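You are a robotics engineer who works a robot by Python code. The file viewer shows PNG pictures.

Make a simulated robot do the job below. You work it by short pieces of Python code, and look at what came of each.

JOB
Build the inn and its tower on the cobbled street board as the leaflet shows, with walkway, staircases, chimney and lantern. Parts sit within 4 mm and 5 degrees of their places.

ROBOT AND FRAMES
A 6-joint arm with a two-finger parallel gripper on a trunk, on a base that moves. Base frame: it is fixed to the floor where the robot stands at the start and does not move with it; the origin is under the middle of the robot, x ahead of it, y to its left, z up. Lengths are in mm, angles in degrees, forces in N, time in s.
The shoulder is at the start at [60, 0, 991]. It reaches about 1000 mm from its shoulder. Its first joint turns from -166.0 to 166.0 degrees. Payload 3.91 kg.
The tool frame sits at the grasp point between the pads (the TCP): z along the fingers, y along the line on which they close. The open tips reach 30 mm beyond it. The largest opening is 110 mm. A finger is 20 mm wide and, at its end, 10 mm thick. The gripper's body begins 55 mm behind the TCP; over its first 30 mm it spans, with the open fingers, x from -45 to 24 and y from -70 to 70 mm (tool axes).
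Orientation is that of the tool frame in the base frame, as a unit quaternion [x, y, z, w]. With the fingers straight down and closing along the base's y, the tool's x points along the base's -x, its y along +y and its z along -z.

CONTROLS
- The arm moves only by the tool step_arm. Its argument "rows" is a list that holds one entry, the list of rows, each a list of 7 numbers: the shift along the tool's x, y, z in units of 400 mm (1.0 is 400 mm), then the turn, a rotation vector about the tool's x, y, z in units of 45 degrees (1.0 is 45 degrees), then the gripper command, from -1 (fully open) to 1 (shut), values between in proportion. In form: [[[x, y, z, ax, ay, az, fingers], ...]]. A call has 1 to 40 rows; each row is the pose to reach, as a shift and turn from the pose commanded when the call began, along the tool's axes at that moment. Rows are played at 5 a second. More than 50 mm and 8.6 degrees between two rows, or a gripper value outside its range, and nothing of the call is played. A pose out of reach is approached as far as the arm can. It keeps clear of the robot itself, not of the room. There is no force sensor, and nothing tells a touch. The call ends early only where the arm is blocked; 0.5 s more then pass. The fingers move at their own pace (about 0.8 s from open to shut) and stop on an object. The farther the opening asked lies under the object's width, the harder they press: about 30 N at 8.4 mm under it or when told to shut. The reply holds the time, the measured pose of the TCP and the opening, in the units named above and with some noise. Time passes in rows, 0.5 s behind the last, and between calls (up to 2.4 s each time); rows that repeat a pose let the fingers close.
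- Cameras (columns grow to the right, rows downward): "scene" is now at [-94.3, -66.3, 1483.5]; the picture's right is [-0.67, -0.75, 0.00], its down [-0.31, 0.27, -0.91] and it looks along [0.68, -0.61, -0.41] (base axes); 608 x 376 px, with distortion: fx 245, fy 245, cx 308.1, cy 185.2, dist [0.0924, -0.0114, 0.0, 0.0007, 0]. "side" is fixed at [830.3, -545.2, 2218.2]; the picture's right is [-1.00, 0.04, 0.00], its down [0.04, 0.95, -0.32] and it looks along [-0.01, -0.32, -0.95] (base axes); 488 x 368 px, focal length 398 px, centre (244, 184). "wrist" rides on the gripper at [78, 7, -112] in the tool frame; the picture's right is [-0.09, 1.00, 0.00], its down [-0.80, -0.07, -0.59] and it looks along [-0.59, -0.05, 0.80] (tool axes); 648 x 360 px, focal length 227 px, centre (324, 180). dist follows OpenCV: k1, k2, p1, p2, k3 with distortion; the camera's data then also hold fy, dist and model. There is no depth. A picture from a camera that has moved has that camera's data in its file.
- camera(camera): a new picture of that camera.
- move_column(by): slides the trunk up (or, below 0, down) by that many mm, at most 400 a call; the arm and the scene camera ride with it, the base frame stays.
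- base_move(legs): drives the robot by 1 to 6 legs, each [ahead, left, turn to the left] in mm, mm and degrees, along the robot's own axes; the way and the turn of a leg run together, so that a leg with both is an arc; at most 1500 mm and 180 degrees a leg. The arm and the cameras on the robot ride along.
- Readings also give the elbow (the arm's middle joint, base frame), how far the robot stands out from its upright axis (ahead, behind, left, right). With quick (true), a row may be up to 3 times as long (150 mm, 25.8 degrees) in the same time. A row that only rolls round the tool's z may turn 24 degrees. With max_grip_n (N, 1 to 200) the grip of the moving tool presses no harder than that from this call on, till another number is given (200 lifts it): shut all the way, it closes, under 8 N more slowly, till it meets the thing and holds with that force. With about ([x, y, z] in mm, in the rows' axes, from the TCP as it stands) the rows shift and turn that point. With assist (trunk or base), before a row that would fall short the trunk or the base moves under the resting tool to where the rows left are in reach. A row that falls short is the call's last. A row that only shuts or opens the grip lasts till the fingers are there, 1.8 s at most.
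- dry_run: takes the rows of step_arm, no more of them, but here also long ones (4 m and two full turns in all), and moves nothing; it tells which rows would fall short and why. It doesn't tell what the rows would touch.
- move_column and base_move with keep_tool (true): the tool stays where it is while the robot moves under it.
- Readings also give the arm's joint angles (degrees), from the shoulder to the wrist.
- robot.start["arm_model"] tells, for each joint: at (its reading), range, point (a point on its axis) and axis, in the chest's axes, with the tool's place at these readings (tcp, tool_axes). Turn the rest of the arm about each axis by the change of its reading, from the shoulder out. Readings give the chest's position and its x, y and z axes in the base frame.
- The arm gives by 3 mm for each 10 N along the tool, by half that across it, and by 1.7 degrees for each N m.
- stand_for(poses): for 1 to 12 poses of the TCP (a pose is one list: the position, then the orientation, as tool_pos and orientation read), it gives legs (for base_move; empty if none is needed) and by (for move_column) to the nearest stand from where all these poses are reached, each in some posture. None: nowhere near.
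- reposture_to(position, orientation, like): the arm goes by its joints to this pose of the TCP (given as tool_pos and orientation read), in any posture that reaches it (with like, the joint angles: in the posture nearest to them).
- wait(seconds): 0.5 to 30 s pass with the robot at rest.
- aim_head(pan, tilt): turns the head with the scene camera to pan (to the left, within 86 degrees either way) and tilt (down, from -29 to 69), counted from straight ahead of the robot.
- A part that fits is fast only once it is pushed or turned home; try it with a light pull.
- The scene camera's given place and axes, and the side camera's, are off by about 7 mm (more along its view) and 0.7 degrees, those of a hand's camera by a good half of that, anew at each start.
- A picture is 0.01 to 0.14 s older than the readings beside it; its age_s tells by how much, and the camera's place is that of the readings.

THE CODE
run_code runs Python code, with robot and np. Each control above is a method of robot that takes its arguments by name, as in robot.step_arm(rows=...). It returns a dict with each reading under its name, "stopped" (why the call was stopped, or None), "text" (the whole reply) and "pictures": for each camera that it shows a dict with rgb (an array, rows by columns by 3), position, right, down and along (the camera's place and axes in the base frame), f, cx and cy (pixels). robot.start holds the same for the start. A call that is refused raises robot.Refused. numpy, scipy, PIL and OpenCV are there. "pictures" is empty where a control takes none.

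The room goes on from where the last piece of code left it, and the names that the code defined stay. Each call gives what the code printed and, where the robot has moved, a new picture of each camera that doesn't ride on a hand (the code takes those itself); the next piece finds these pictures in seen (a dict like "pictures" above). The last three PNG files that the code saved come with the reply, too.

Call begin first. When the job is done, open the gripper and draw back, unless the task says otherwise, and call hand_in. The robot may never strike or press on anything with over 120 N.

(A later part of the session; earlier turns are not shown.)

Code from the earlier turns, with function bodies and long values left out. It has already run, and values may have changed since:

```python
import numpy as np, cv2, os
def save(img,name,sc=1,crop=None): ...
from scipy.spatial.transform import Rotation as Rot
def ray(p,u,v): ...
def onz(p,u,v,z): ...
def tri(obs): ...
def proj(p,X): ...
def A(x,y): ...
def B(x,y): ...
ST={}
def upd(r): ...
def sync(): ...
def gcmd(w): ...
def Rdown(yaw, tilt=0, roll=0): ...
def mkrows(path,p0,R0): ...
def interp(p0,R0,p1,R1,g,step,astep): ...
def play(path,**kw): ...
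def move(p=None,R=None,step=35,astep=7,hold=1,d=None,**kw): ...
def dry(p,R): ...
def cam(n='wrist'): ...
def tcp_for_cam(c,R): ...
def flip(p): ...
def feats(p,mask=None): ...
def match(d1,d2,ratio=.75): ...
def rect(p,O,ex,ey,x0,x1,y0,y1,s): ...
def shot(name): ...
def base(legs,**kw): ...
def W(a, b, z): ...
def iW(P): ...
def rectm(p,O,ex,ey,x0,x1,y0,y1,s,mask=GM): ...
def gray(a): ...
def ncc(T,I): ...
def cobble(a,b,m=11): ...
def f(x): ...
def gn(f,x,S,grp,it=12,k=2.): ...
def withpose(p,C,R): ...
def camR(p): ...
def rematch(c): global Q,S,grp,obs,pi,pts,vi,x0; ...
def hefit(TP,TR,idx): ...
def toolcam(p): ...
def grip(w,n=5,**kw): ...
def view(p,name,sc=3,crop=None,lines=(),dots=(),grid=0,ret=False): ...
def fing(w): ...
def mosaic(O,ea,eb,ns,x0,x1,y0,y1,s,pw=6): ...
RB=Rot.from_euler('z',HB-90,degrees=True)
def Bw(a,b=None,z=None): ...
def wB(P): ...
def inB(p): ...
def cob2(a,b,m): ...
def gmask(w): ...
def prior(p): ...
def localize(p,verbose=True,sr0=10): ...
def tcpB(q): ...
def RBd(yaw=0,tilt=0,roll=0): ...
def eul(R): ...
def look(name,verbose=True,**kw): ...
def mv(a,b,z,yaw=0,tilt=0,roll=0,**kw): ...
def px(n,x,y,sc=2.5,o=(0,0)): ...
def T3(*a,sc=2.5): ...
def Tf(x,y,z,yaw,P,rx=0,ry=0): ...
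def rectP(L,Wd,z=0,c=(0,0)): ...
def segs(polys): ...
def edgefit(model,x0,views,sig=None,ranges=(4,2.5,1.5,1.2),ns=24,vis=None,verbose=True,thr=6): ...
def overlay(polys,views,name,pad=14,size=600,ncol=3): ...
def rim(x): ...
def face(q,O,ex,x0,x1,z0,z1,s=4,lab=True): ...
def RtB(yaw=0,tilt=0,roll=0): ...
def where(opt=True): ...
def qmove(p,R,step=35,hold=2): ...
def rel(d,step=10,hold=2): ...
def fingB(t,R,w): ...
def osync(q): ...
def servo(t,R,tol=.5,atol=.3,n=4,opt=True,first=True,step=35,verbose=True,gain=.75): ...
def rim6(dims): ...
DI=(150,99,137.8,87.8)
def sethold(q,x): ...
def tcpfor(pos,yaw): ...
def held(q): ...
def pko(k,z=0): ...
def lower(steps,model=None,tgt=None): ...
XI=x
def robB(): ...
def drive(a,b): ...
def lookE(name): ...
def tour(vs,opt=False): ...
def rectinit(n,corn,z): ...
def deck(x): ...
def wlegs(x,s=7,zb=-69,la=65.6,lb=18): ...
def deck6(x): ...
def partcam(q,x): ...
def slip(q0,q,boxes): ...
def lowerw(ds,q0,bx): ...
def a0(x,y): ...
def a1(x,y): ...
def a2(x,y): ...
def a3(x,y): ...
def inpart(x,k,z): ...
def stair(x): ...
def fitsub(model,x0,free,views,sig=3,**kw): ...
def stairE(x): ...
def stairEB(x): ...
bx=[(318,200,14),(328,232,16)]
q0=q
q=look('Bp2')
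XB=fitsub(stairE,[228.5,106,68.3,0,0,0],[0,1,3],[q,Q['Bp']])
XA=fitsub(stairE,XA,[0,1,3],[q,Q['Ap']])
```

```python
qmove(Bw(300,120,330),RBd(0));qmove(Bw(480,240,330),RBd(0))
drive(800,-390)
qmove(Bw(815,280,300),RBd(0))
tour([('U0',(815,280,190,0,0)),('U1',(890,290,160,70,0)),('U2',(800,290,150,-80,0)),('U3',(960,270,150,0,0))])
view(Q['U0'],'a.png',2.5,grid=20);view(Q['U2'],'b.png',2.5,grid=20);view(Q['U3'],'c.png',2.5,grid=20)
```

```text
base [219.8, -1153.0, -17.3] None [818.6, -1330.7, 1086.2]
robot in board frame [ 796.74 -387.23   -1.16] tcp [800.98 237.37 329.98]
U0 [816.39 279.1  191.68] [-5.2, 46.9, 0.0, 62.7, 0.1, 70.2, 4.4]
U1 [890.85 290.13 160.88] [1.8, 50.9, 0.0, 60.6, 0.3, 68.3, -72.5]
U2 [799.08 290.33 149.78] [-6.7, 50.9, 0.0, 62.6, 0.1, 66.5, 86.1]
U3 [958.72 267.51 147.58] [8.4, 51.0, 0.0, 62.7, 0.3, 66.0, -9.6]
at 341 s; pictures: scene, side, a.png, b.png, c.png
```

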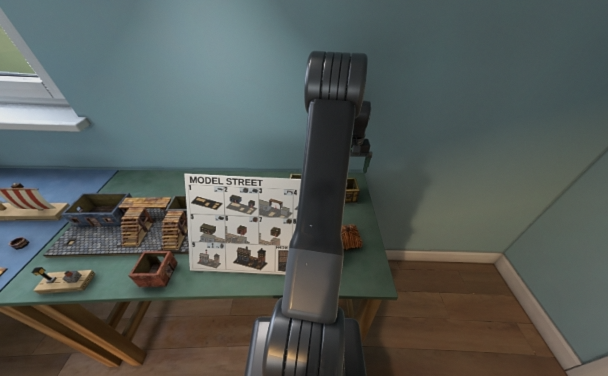

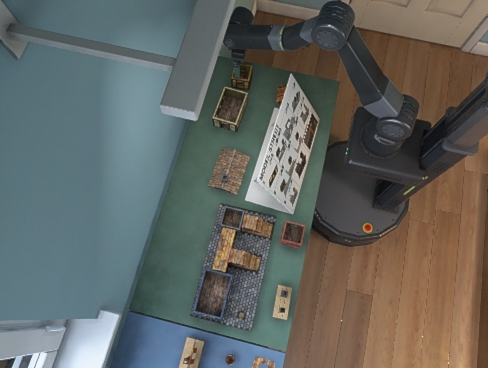

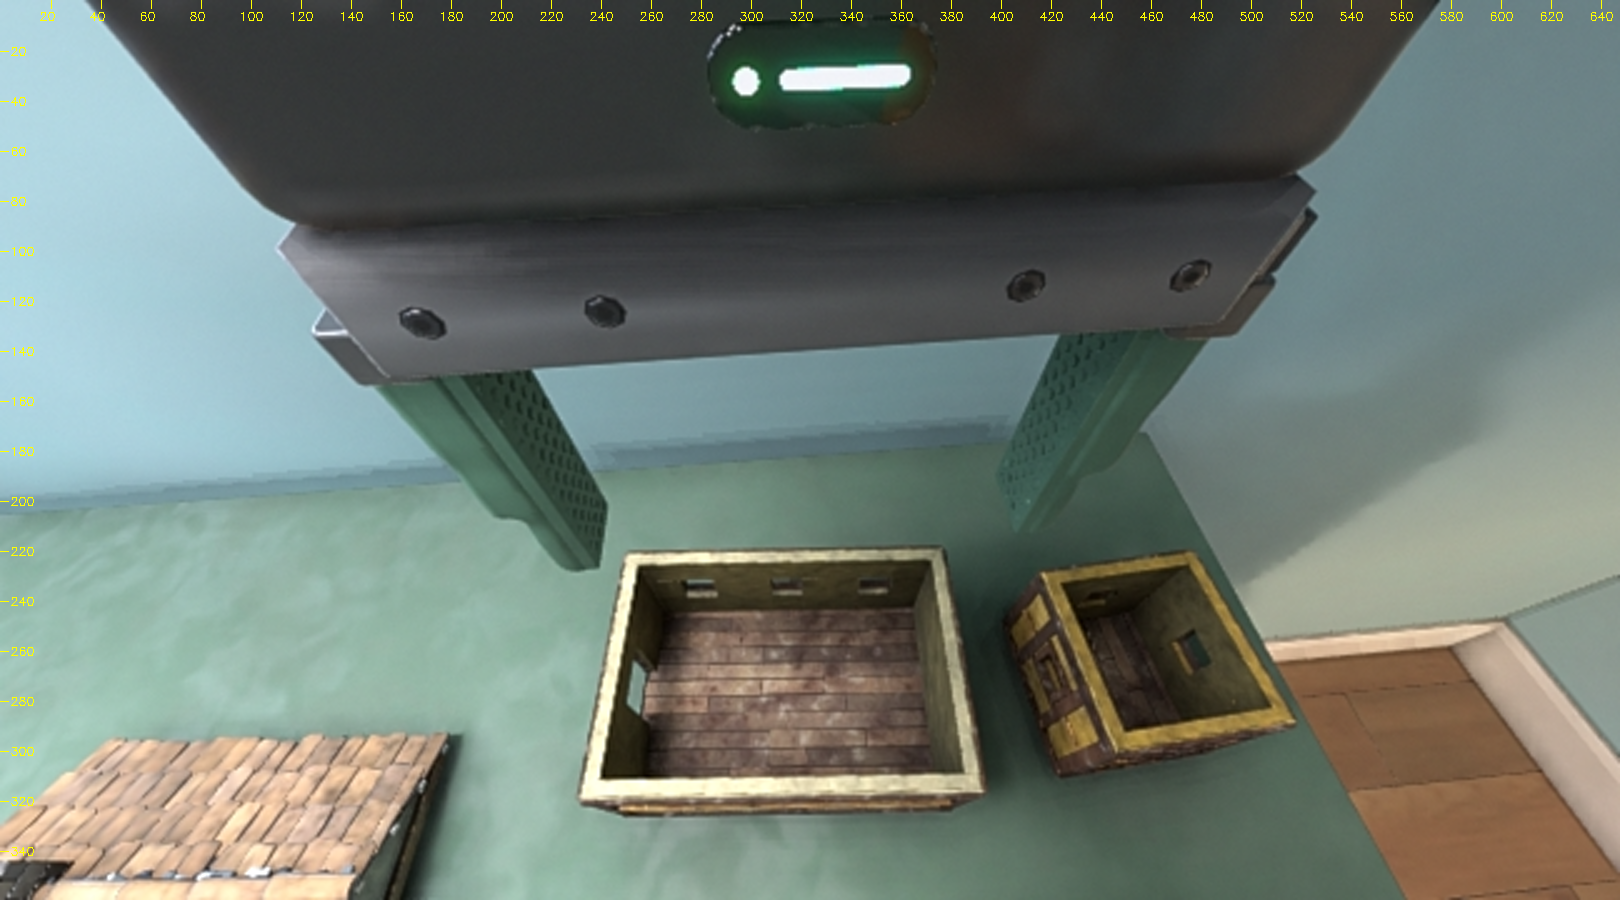

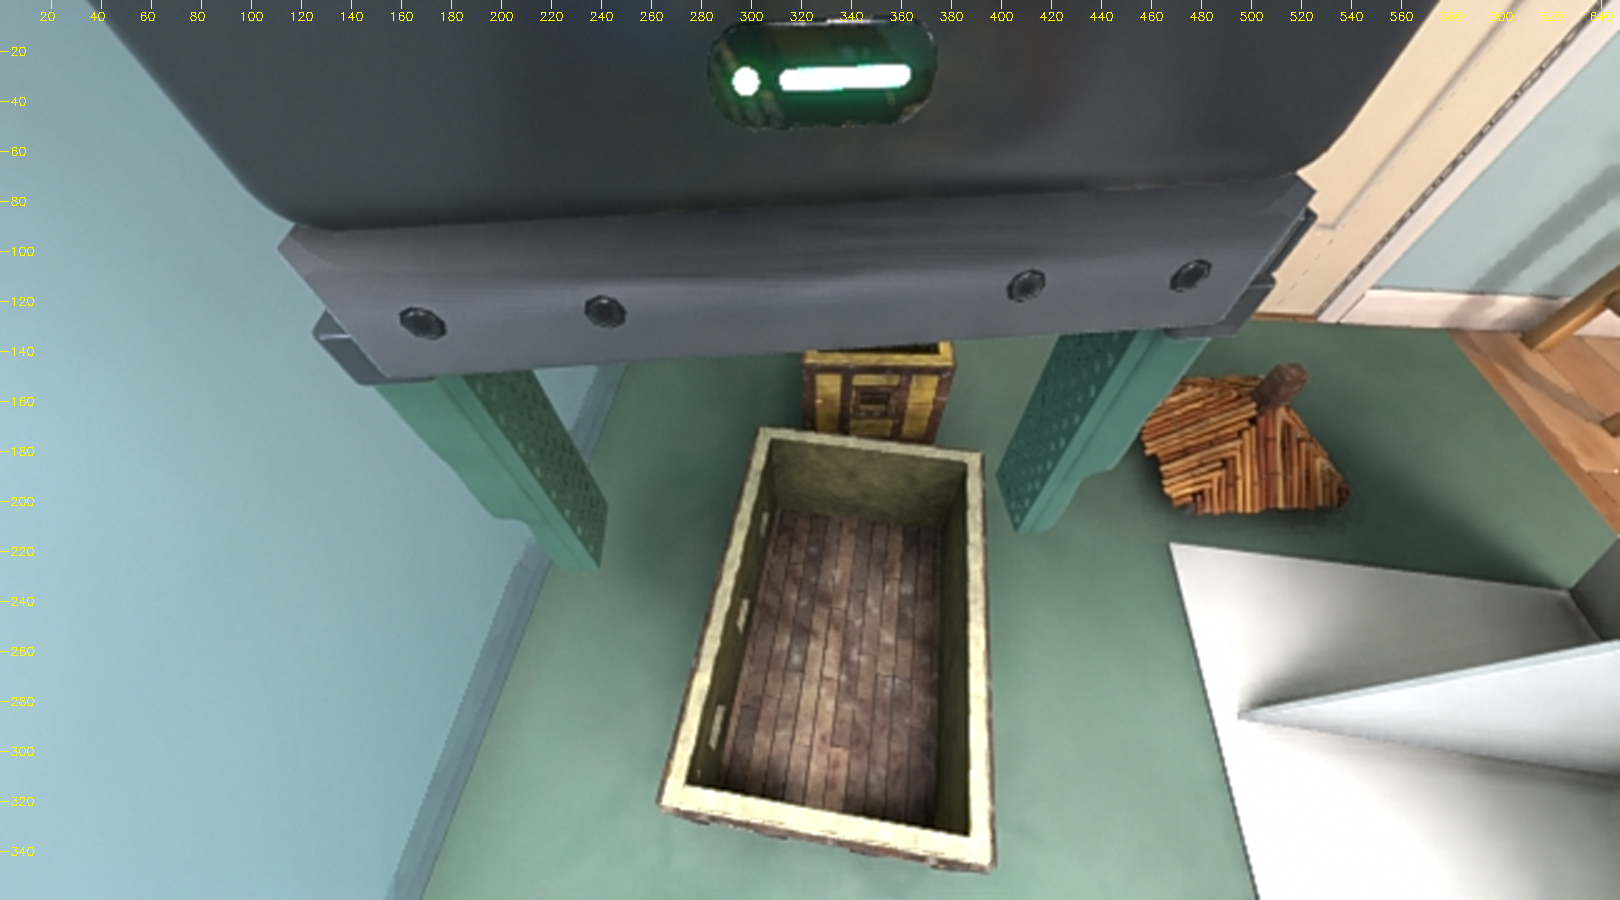

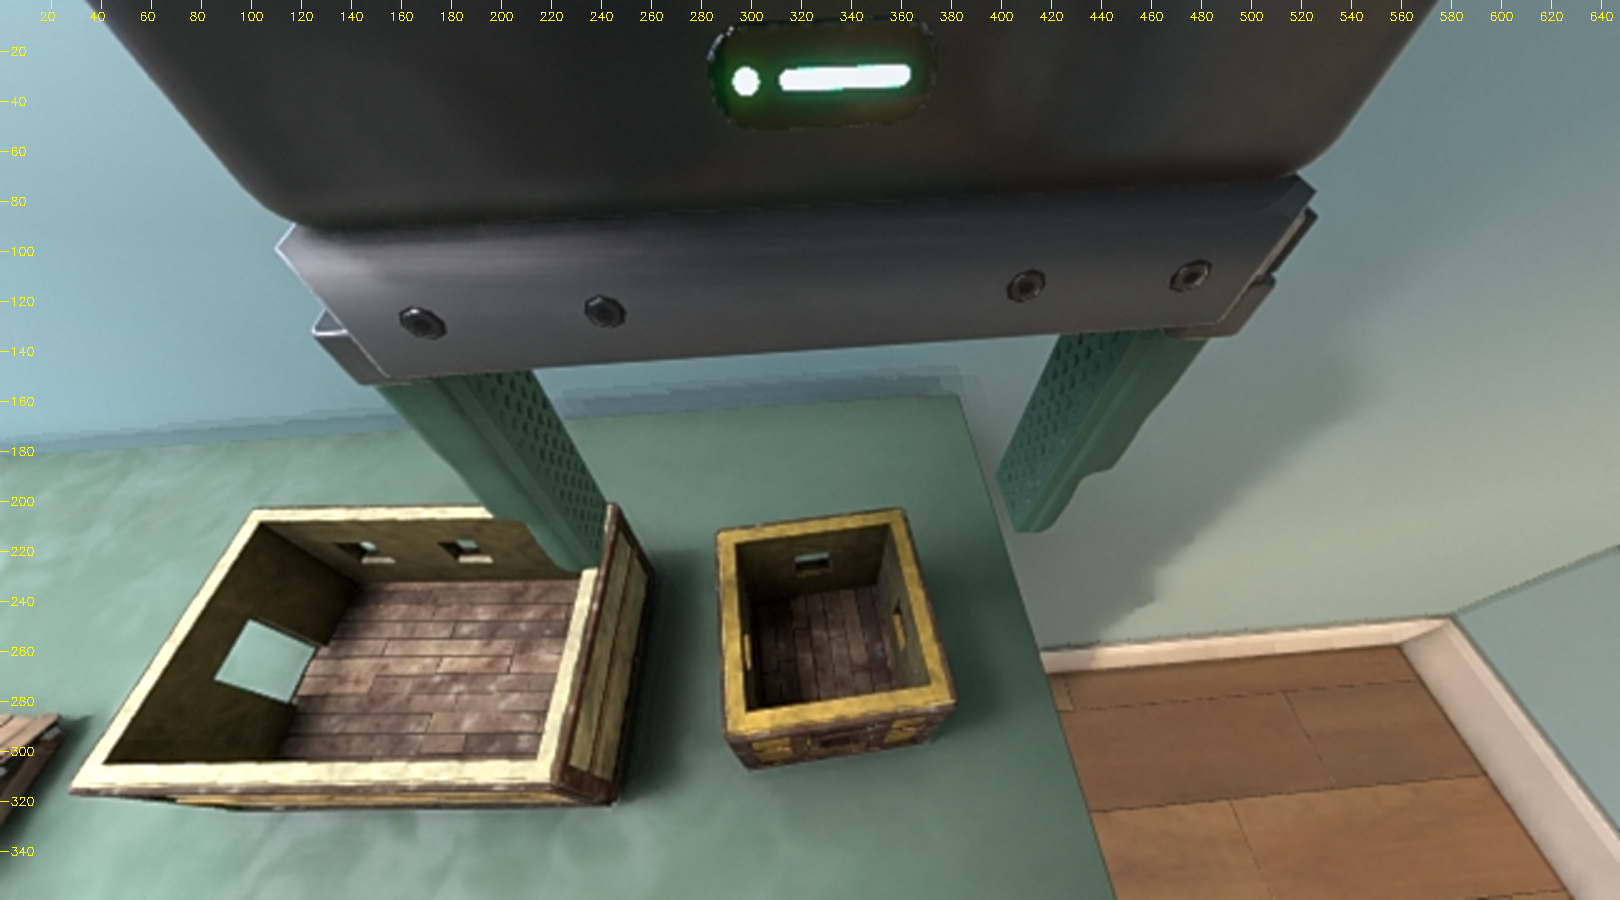

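```python
i0=rectinit('U0',[(584,797),(981,789),(941,549),(626,554)],56);print(np.array(i0))
def rimi(x): return [Tf(*x[:4],rectP(x[4],x[5]))]
vs=[Q[n] for n in('U0','U1','U2','U3')]
xu=edgefit(rim,[*i0[:4],149,99,138,88],vs,ranges=(3,2,1.2,1.2))
i0=rectinit('U3',[(727,733),(951,699),(902,510),(719,533)],56);print(np.array(i0))
xy=edgefit(rim,[*i0[:4],74,74,63,63],[Q['U0'],Q['U3']],ranges=(3,2,1.2,1.2))
overlay(rim(xu)+[Tf(*xu[:4],rectP(153,103))],vs,'a.png',size=800,ncol=2,pad=8)
```

```text
[804.22 273.92  56.    -4.36 148.52  98.51]
fit [804.12 274.16  55.75  -4.32 149.47  98.63 137.94  88.31] n [182, 100, 101, 85] med px 0.2
[963.67 265.71  56.     2.93  74.37  73.06]
fit [963.58 265.43  57.45   2.86  74.42  73.16  62.4   62.42] n [189, 179] med px 0.2
U0 origin [221 209] scale 4.0
U1 origin [217 125] scale 5.0
U2 origin [254 160] scale 4.0
U3 origin [ 17 191] scale 3.0
at 341 s; pictures: a.png
```

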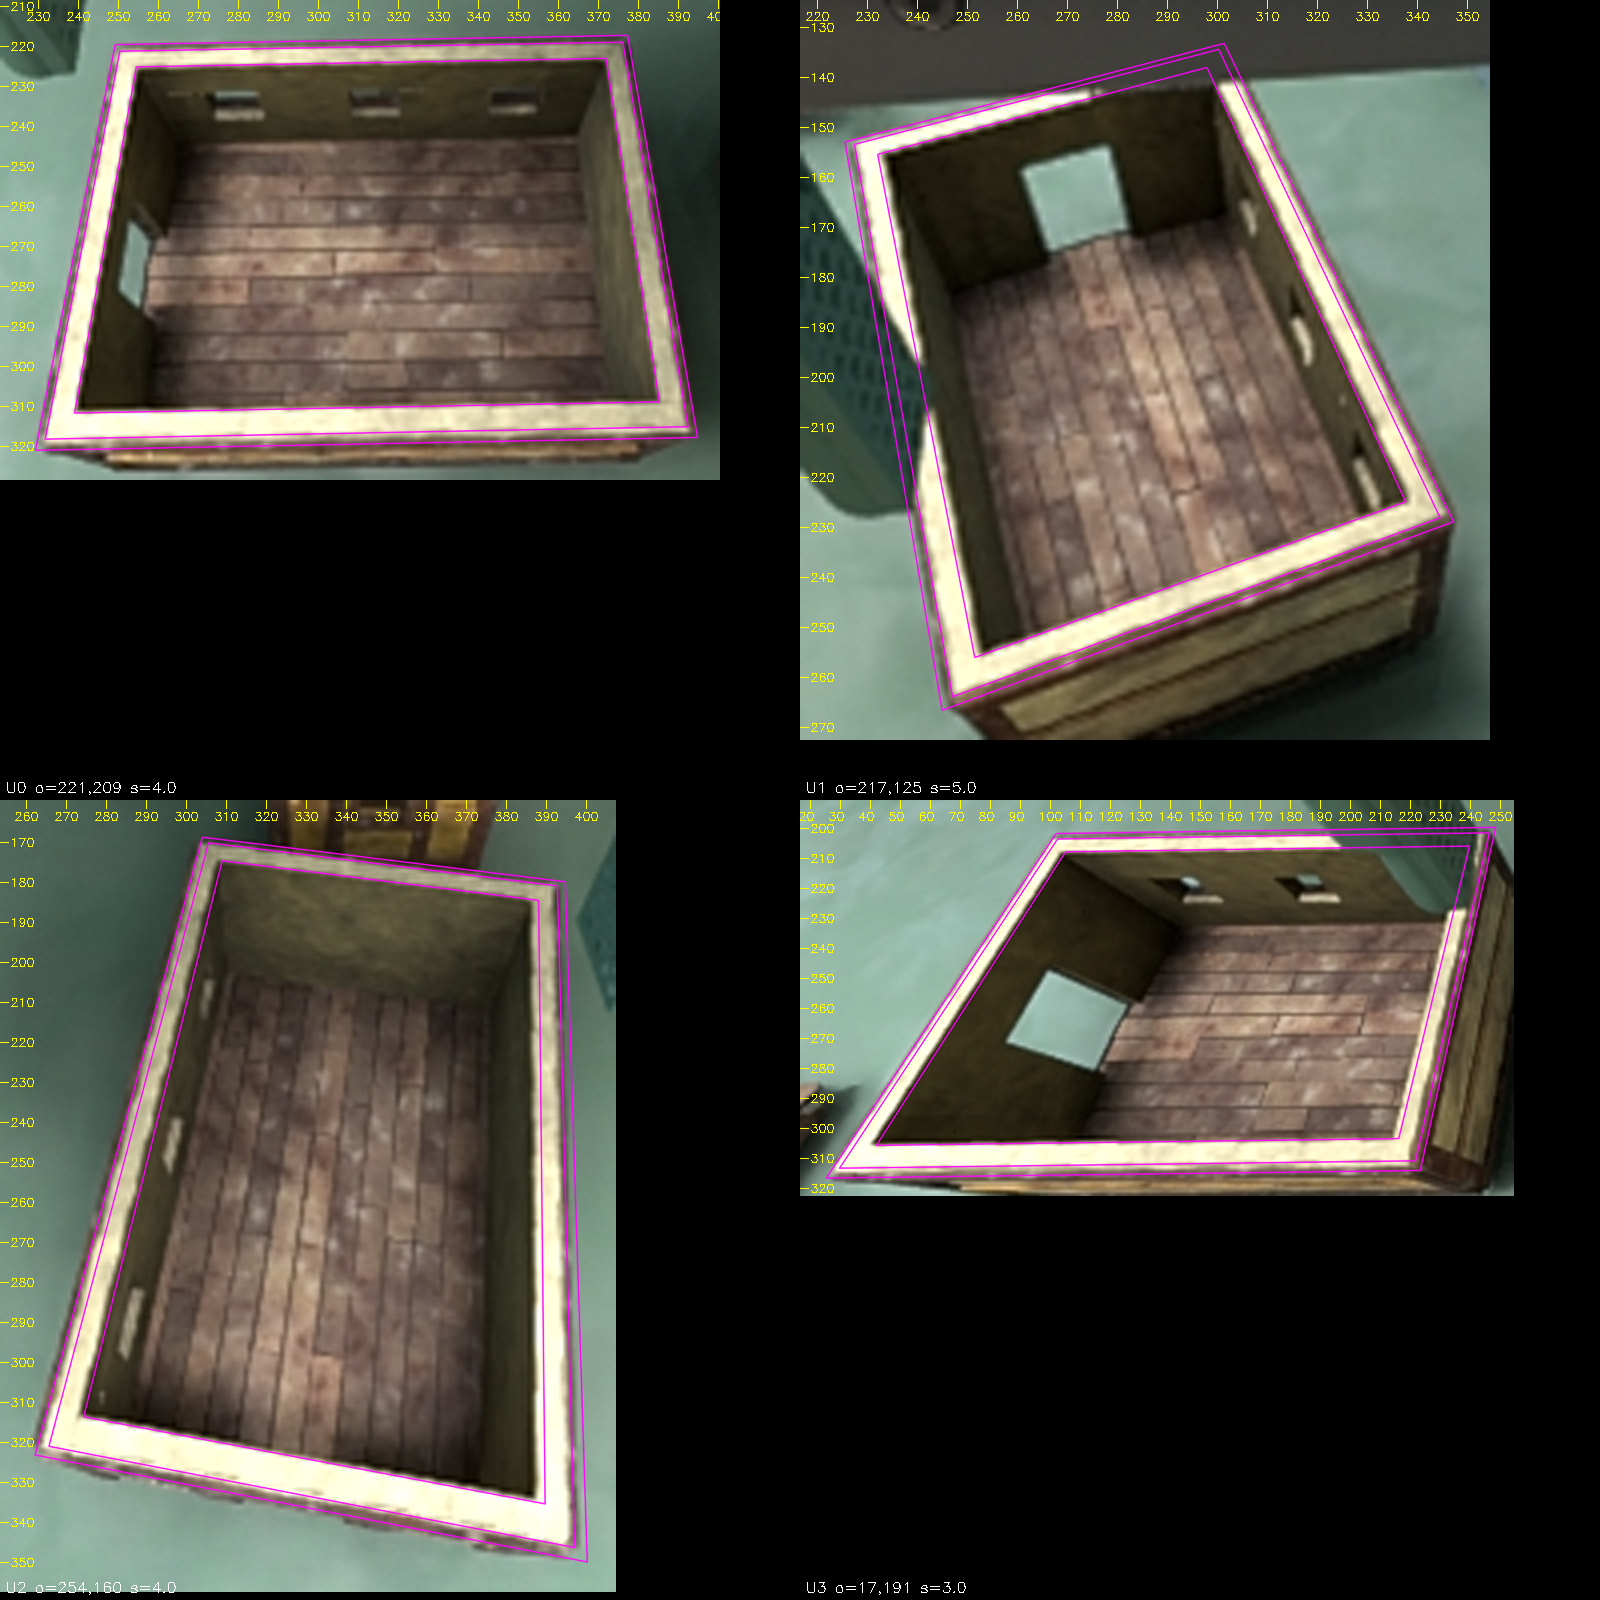

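```python
def servo_part(model,x,off,yawoff,tol=.7,n=4,step=10,free=(0,1,3),ranges=(4,2,1.2),first=True,vis=None):
    x=np.array(x,float)
    if first: qmove(Bw(Tf(*x[:4],off)),RBd(x[3]+yawoff),step=step)
    for i in range(n+1):
        q=where(False);x=fitsub(model,x,free,[q],ranges=ranges,verbose=False,vis=vis)
        e=Tf(*x[:4],off)-q['tb'];ea=(RtB(x[3]+yawoff)*q['Rb'].inv()).as_rotvec(degrees=True)
        done=(np.abs(e[:2]).max()<tol and abs(e[2])<1.5*tol and np.abs(ea).max()<.45) or i==n
        print(f'  sp{i}',x[:4],'e',e,ea)
        if done:break
        assert np.linalg.norm(e)<9
        qmove(ST['cp']+RB.apply(e*.8),RB*Rot.from_rotvec(ea*.6,degrees=True)*RB.inv()*ST['cR'])
    osync(q);return q,x
DU=(149.3,98.8,138,88)
sync();qmove(Bw(830,280,160),RBd(0));qmove(Bw(804,274,150),RBd(85.7))
q,x=servo_part(rim6(DU),[*xu[:2],56,xu[3],0,0],[0,0,37],90,tol=.6)
view(q,'a.png',2.5,lines=rim6(DU)(x)+[(L,(255,255,0)) for L in fingB(q['tb']-[0,0,7],q['Rb'],110)])
```

```text
sp0 [804.06 275.3   56.    -4.23] e [ 1.1  -1.99 -2.18] [ 0.25 -0.06  0.41]
  sp1 [805.04 274.99  56.    -4.36] e [-0.1   0.19 -0.18] [-0.    0.   -0.13]
at 348 s; pictures: scene, side, a.png
```

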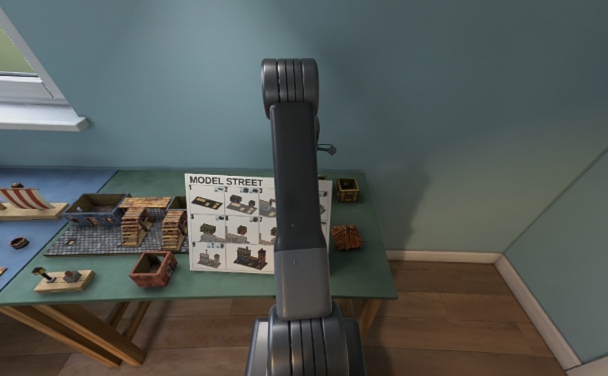

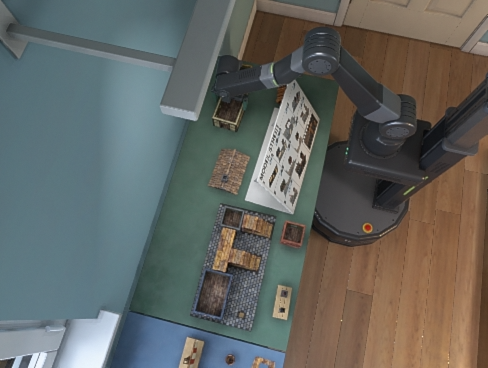

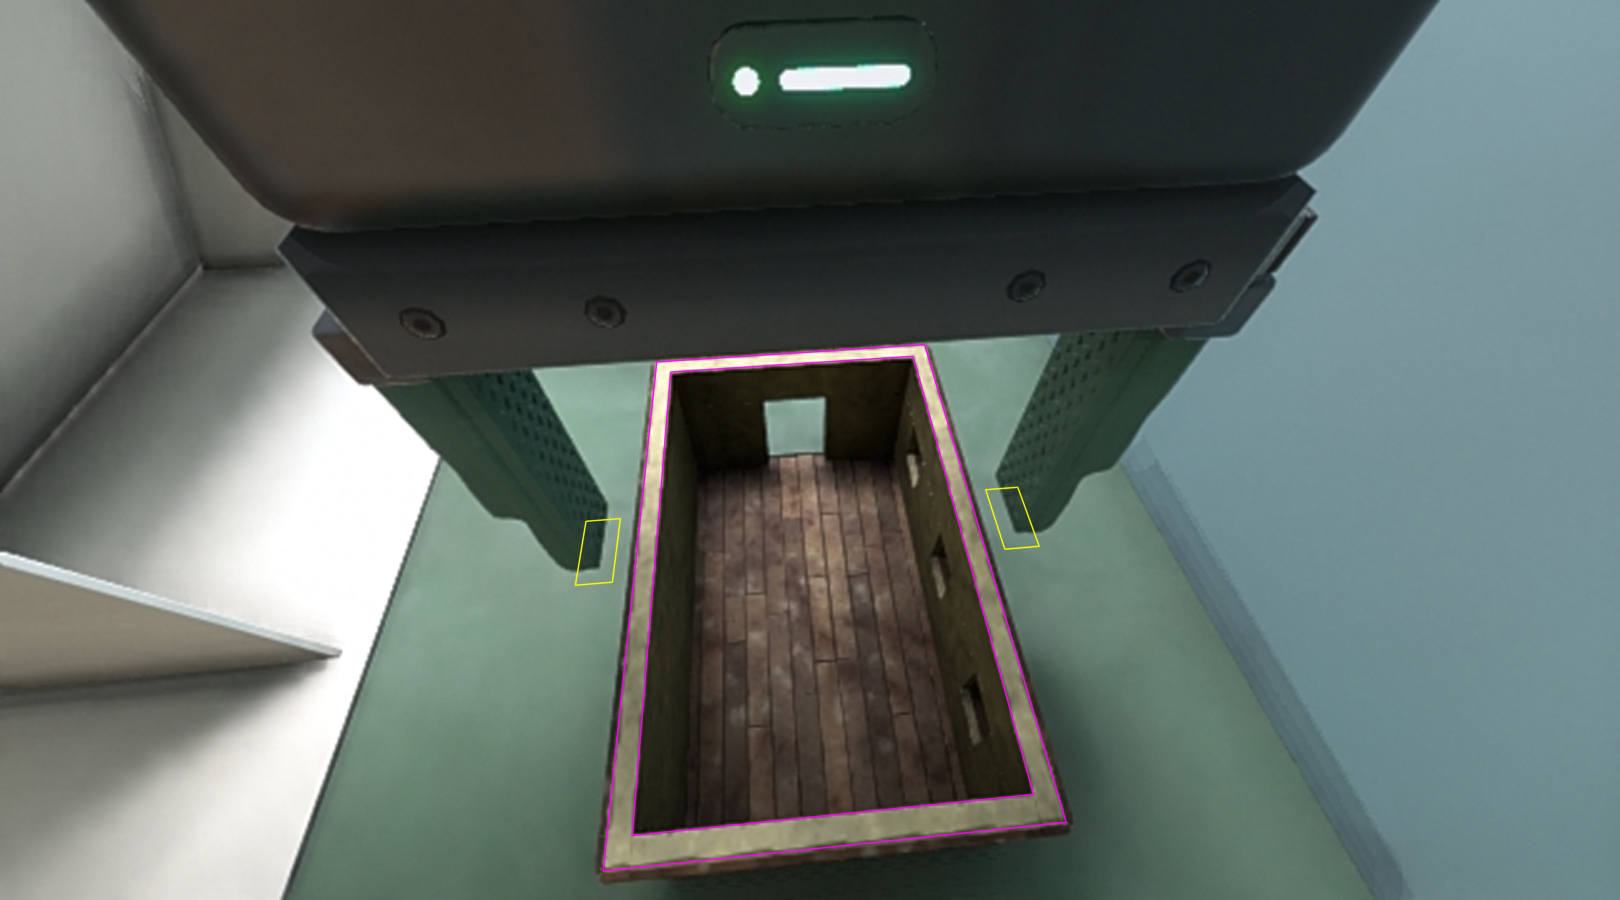

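```python
rel([0,0,-10],step=5);q,x=servo_part(rim6(DU),x,[0,0,26.5],90,tol=1,first=False,n=1)
rel([0,0,-11.5],step=5);q,x=servo_part(rim6(DU),x,[0,0,15],90,tol=1,first=False,n=1)
r=grip(0,7,max_grip_n=20);print(r['gripper_width'])
q=where(False);x=edgefit(rim6(DU),x,[q],sig=[3,3,2,2,1,1]);sethold(q,x)
sync();rel([0,0,50],step=12);q=where(False);x=edgefit(rim6(DU),held(q),[q],sig=[3,3,2,2,1,1]);sethold(q,x);print(ST['w']);Q['Uh']=q
view(q,'a.png',2.5,lines=rim6(DU)(x))
```

```text
sp0 [805.18 274.49  56.    -4.4 ] e [-1.11 -0.64 -1.08] [-0.    0.   -0.18]
  sp1 [804.7  275.23  56.    -4.4 ] e [ 0.1  -0.35  0.32] [-0.    0.   -0.18]
  sp0 [804.92 274.16  56.    -4.5 ] e [0.51 0.09 1.02] [-0.    0.   -0.28]
99.1
fit [804.21 273.99  55.82  -4.27  -0.84  -0.3 ] n [86] med px 0.15
hold [ 0.57 -0.03 14.67] [179.29   0.12  -0.36]
fit [803.61 275.11 107.    -4.24  -1.01  -0.25] n [94] med px 0.19
hold [ 0.59 -0.09 14.69] [179.13   0.06  -0.4 ]
99.1
at 355 s; pictures: scene, side, a.png
```

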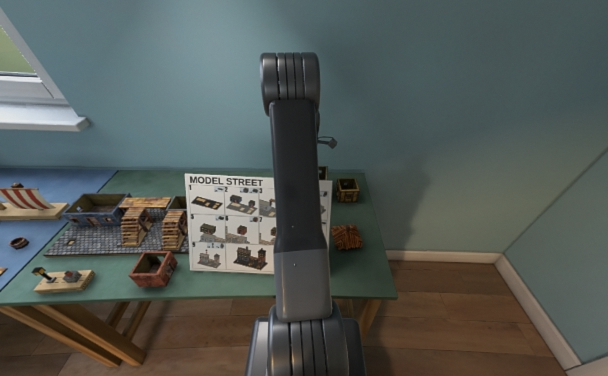

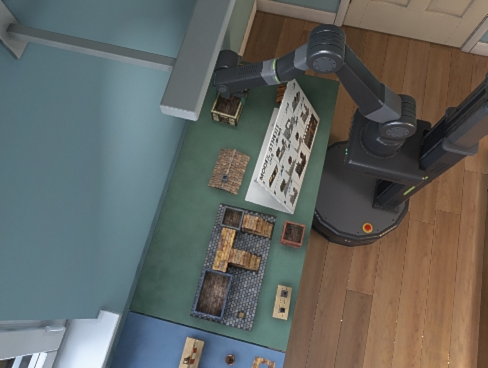

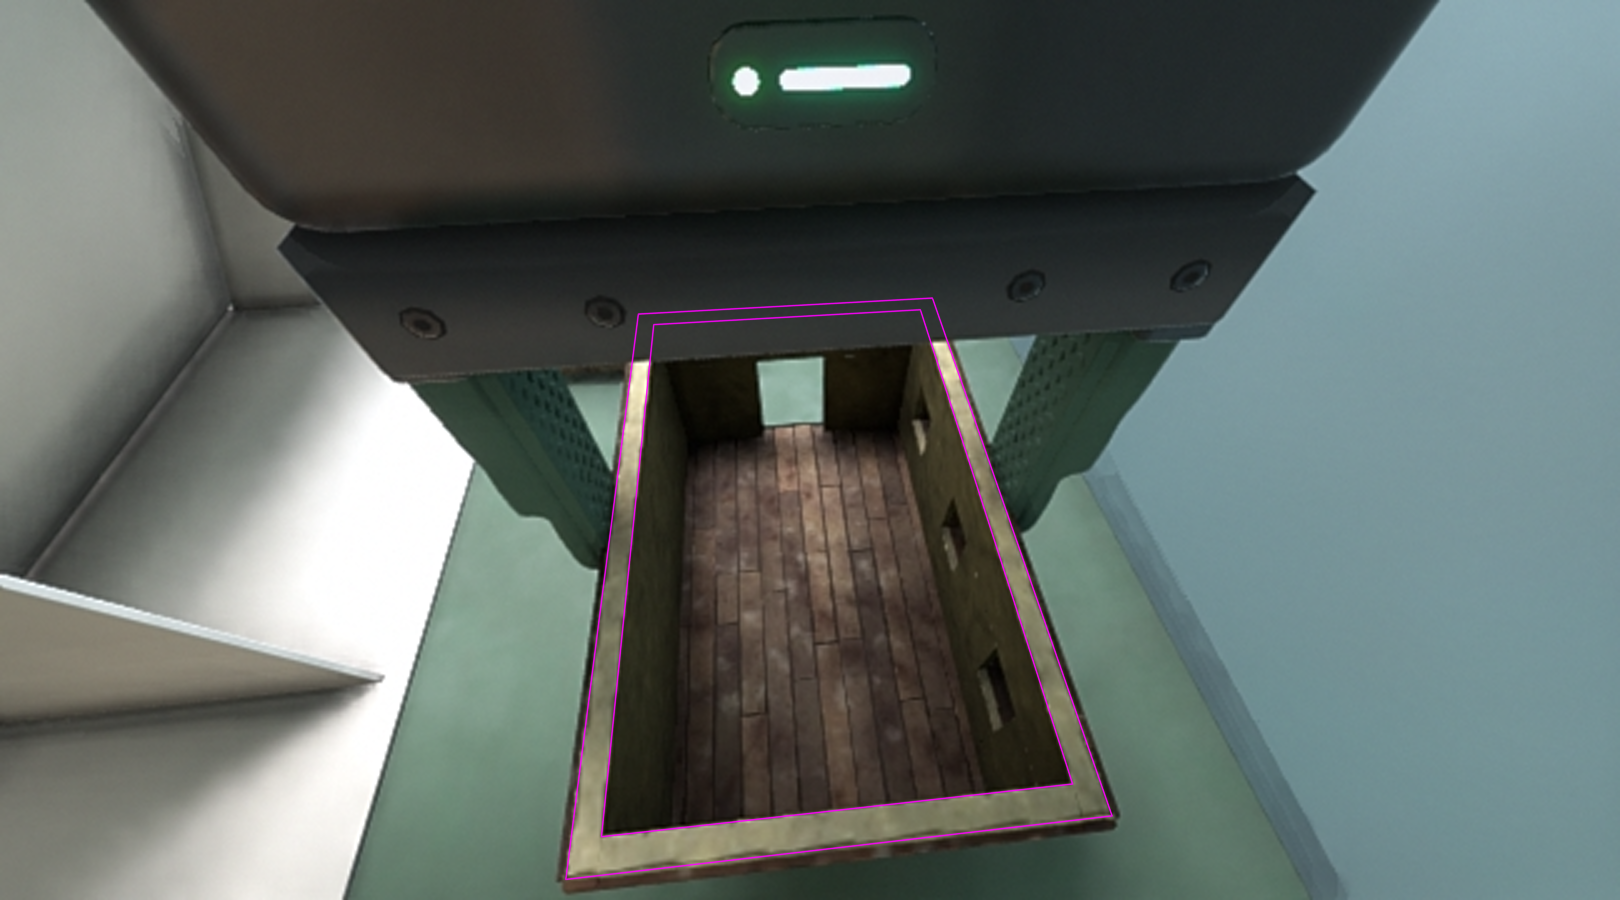

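```python
def box6(dims,fz):
    def m(x):
        T=lambda P:Tf(*x[:4],P,x[4],x[5]);return [T(rectP(*dims[2:])),T(rectP(*dims[:2])),T(rectP(*dims[2:],fz))]
    return m
def boxf(dims):
    def m(x):
        T=lambda P:Tf(*x[:4],P,x[4],x[5]);F=rectP(*dims[2:],x[6]);return [T(rectP(*dims[2:])),T(F)]
    return m
for n,x0 in [('Ih',[135.48,330.03,96.57,-3.64,0,0]),('Uh',held(q))]:
    qq=Q[n];x0=list(x0[:4])+[0,0,-62]
    xx=edgefit(boxf(DU),x0,[qq],sig=[3,3,2,2,1,1,5],ranges=(3,2,1.2),thr=4)
    Rp=Rot.from_euler('xyz',[xx[4],xx[5],xx[3]],degrees=True);print(n,qq['Rb'].inv().apply(xx[:3]-qq['tb']),(qq['Rb'].inv()*Rp).as_euler('xyz',degrees=True))
    im=dict(qq);im['rgb']=(255*(qq['rgb']/255)**.6).astype(np.uint8)
    view(im,f'{n}.png',4.5,(215,130,460,360),lines=boxf(DU)(xx))
```

```text
fit [135.6  330.07  96.34  -3.65  -0.13   0.08 -62.38] n [126] med px 0.09
Ih [-0.27  0.1  14.9 ] [-179.82   -0.07 -179.88]
fit [803.56 274.93 106.97  -4.31  -0.16  -0.22 -62.62] n [117] med px 0.1
Uh [ 0.56  0.1  14.72] [179.97   0.03  -0.33]
at 355 s; pictures: Ih.png, Uh.png
```

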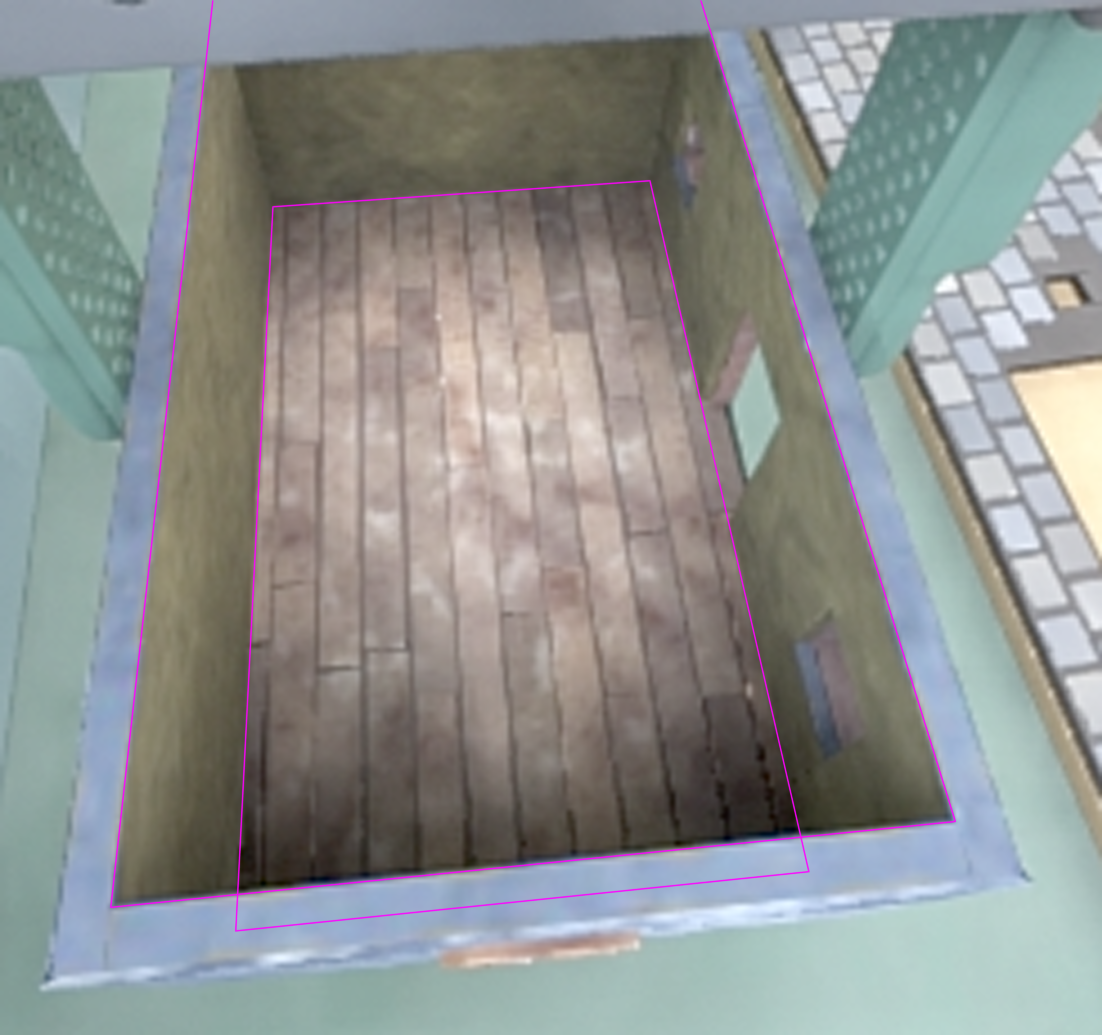

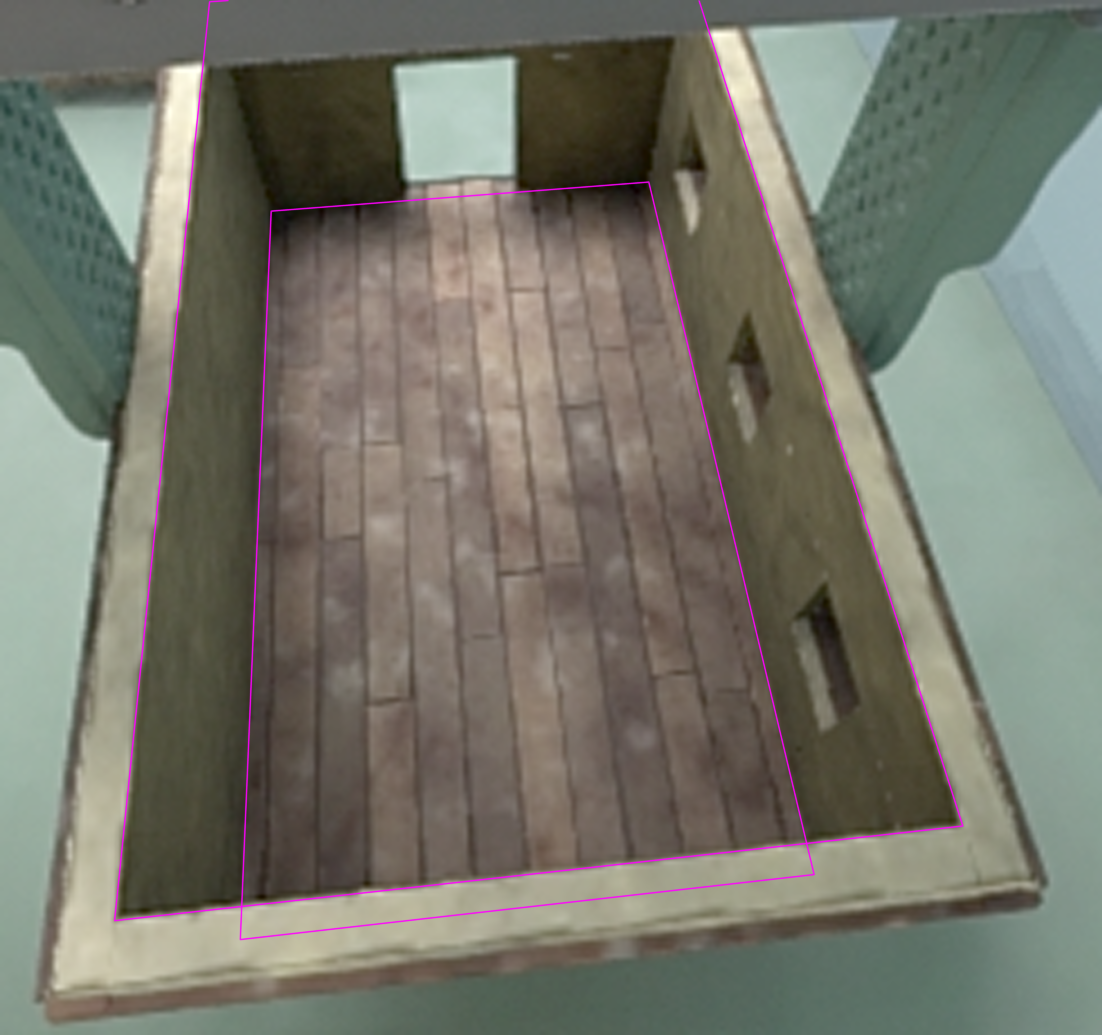

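```python
sethold(q,xx[:6])
def box6(dims,fz=-62.5):
    def m(x):
        T=lambda P:Tf(*x[:4],P,x[4],x[5]);return [T(rectP(*dims[2:])),T(rectP(*dims[2:],fz))]
    return m
sync();qmove(Bw(800,270,365),RBd(85.7),step=25);qmove(Bw(800,170,365),RBd(0),step=25);qmove(Bw(800,150,365),RBd(-90),step=25)
drive(220,-420)
t,R=tcpfor([100,154,230],180);print(eul(R));qmove(Bw(t),RB*R,step=25)
q=look('U5');osync(q);print(slip(Q['Uh'],q,[(322,220,20),(330,280,20)]))
xl=edgefit(rim6(DI),XI,[q],sig=[1,1,1,1,.3,.3],ranges=(1.5,1.2))
view(q,'a.png',2.5,lines=box6(DU)(held(q))+[(L,(255,255,0)) for L in rim6(DI)(XI)])
```

```text
hold [ 0.56  0.1  14.72] [179.97   0.03  -0.33]
base [342.2, -602.7, -16.9] None [854.5, -757.3, 1121.6]
robot in board frame [ 234.1  -422.63   -0.76] tcp [240.2  112.46 365.38]
[-90.33   0.03  -0.03]
  loc n 22 px 0.043 shift [ 0.11 -0.35 -0.12 -0.   -0.    0.05]
U5 tcp [101.66 156.36 244.76] [-90.32   0.23   0.11] w 99.1
[array([0.06, 0.27]), array([-0.05, -0.31])]
fit [ 89.17 154.77  68.49  -0.01   0.19   0.51] n [111] med px 0.15
at 370 s; pictures: scene, side, a.png
```

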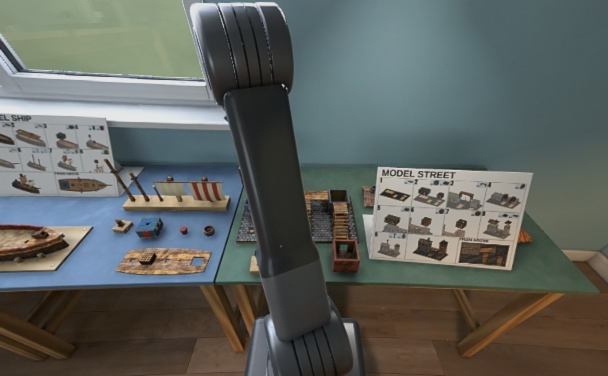

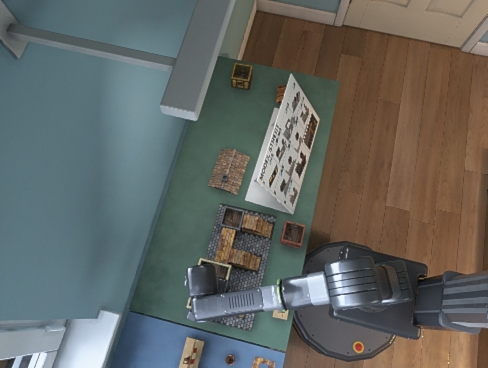

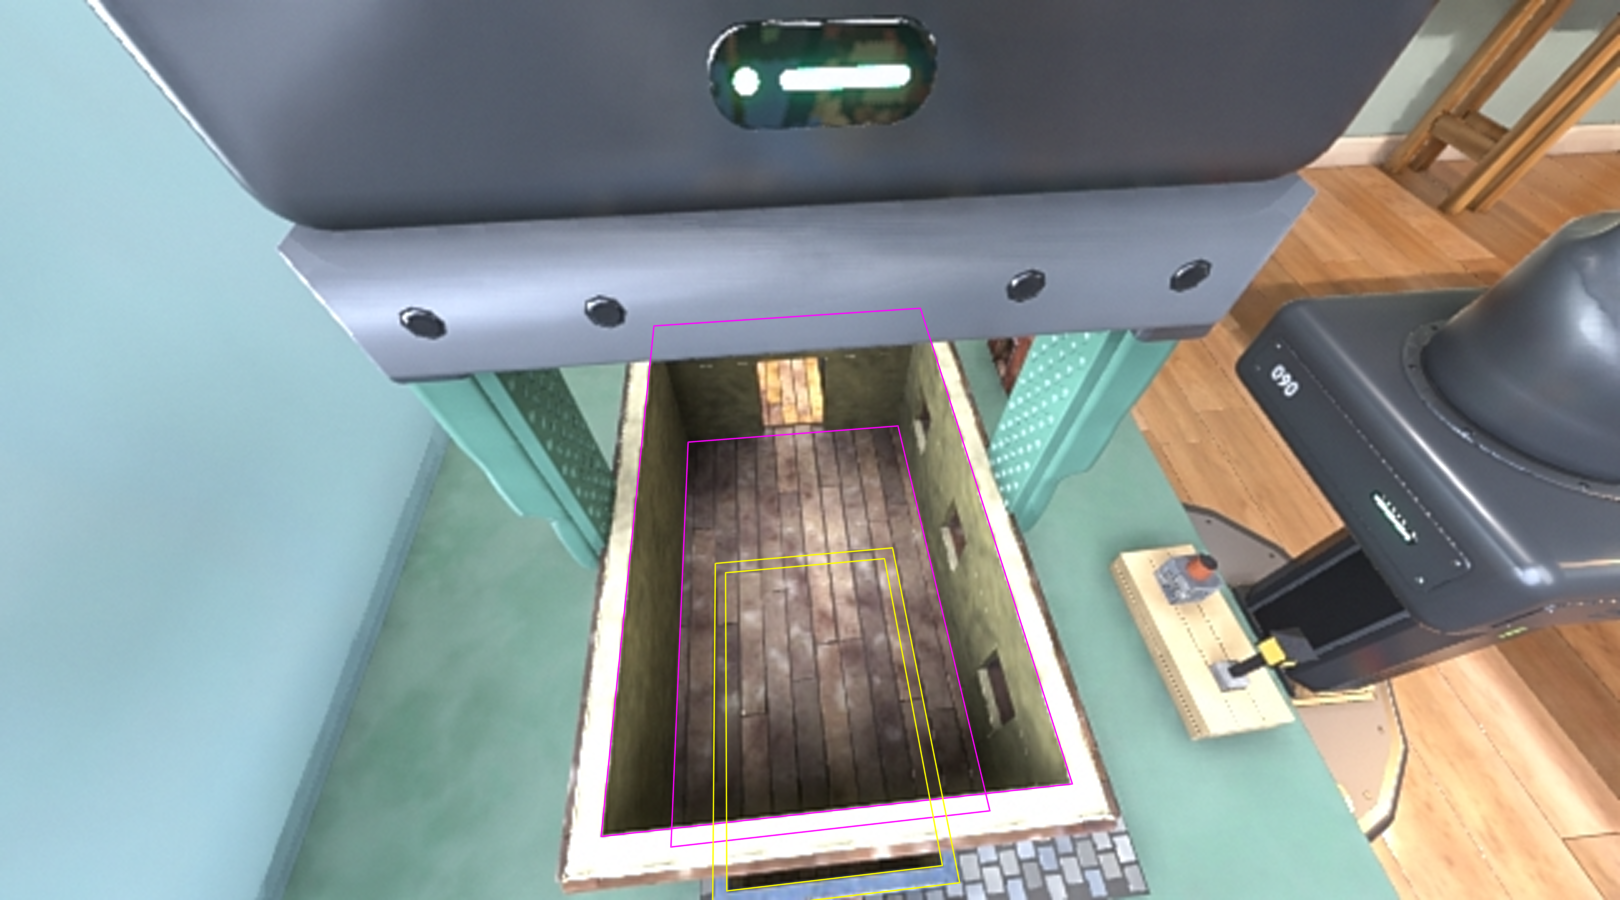

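```python
q=servo(*tcpfor([XI[0],XI[1],160],180),step=12,n=1,tol=.8)
q=look('U6');
q=servo(*tcpfor([XI[0],XI[1],139.5],180),step=6,n=6,tol=.45,atol=.3);print(held(q))
q=look('U7');x=edgefit(box6(DU),held(q),[q],sig=[3,3,2,2,1,1],ranges=(1.5,1.2),thr=4)
view(q,'a.png',2.5,lines=box6(DU)(held(q))+[(L,(255,255,0)) for L in rim6(DI)(XI)])
```

```text
servo0 e [1.05 3.04 0.92] [-0.16 -0.38  0.02] opt
  servo1 e [-1.33 -0.64  0.19] [-0.04  0.05  0.12] opt
  loc n 77 px 0.053 shift [ 0.32 -0.14  0.59 -0.03  0.25 -0.07]
U6 tcp [ 91.3  154.89 174.53] [-90.44   0.07   0.01] w 99.1
  servo0 e [-1.24  0.72  0.12] [-0.    0.04  0.12] opt
  servo3 e [ 0.23 -0.28 -0.4 ] [ 0.06 -0.23 -0.27] opt
[  89.12  154.62  139.9  -179.73    0.06   -0.23]
  loc n 93 px 0.061 shift [ 0.35  0.4   0.01  0.    0.13 -0.09]
U7 tcp [ 89.74 154.54 154.61] [-90.05  -0.2   -0.09] w 99.1
fit [  89.2   154.63  139.83 -179.73    0.03   -0.21] n [120] med px 0.12
at 377 s; pictures: scene, side, a.png
```

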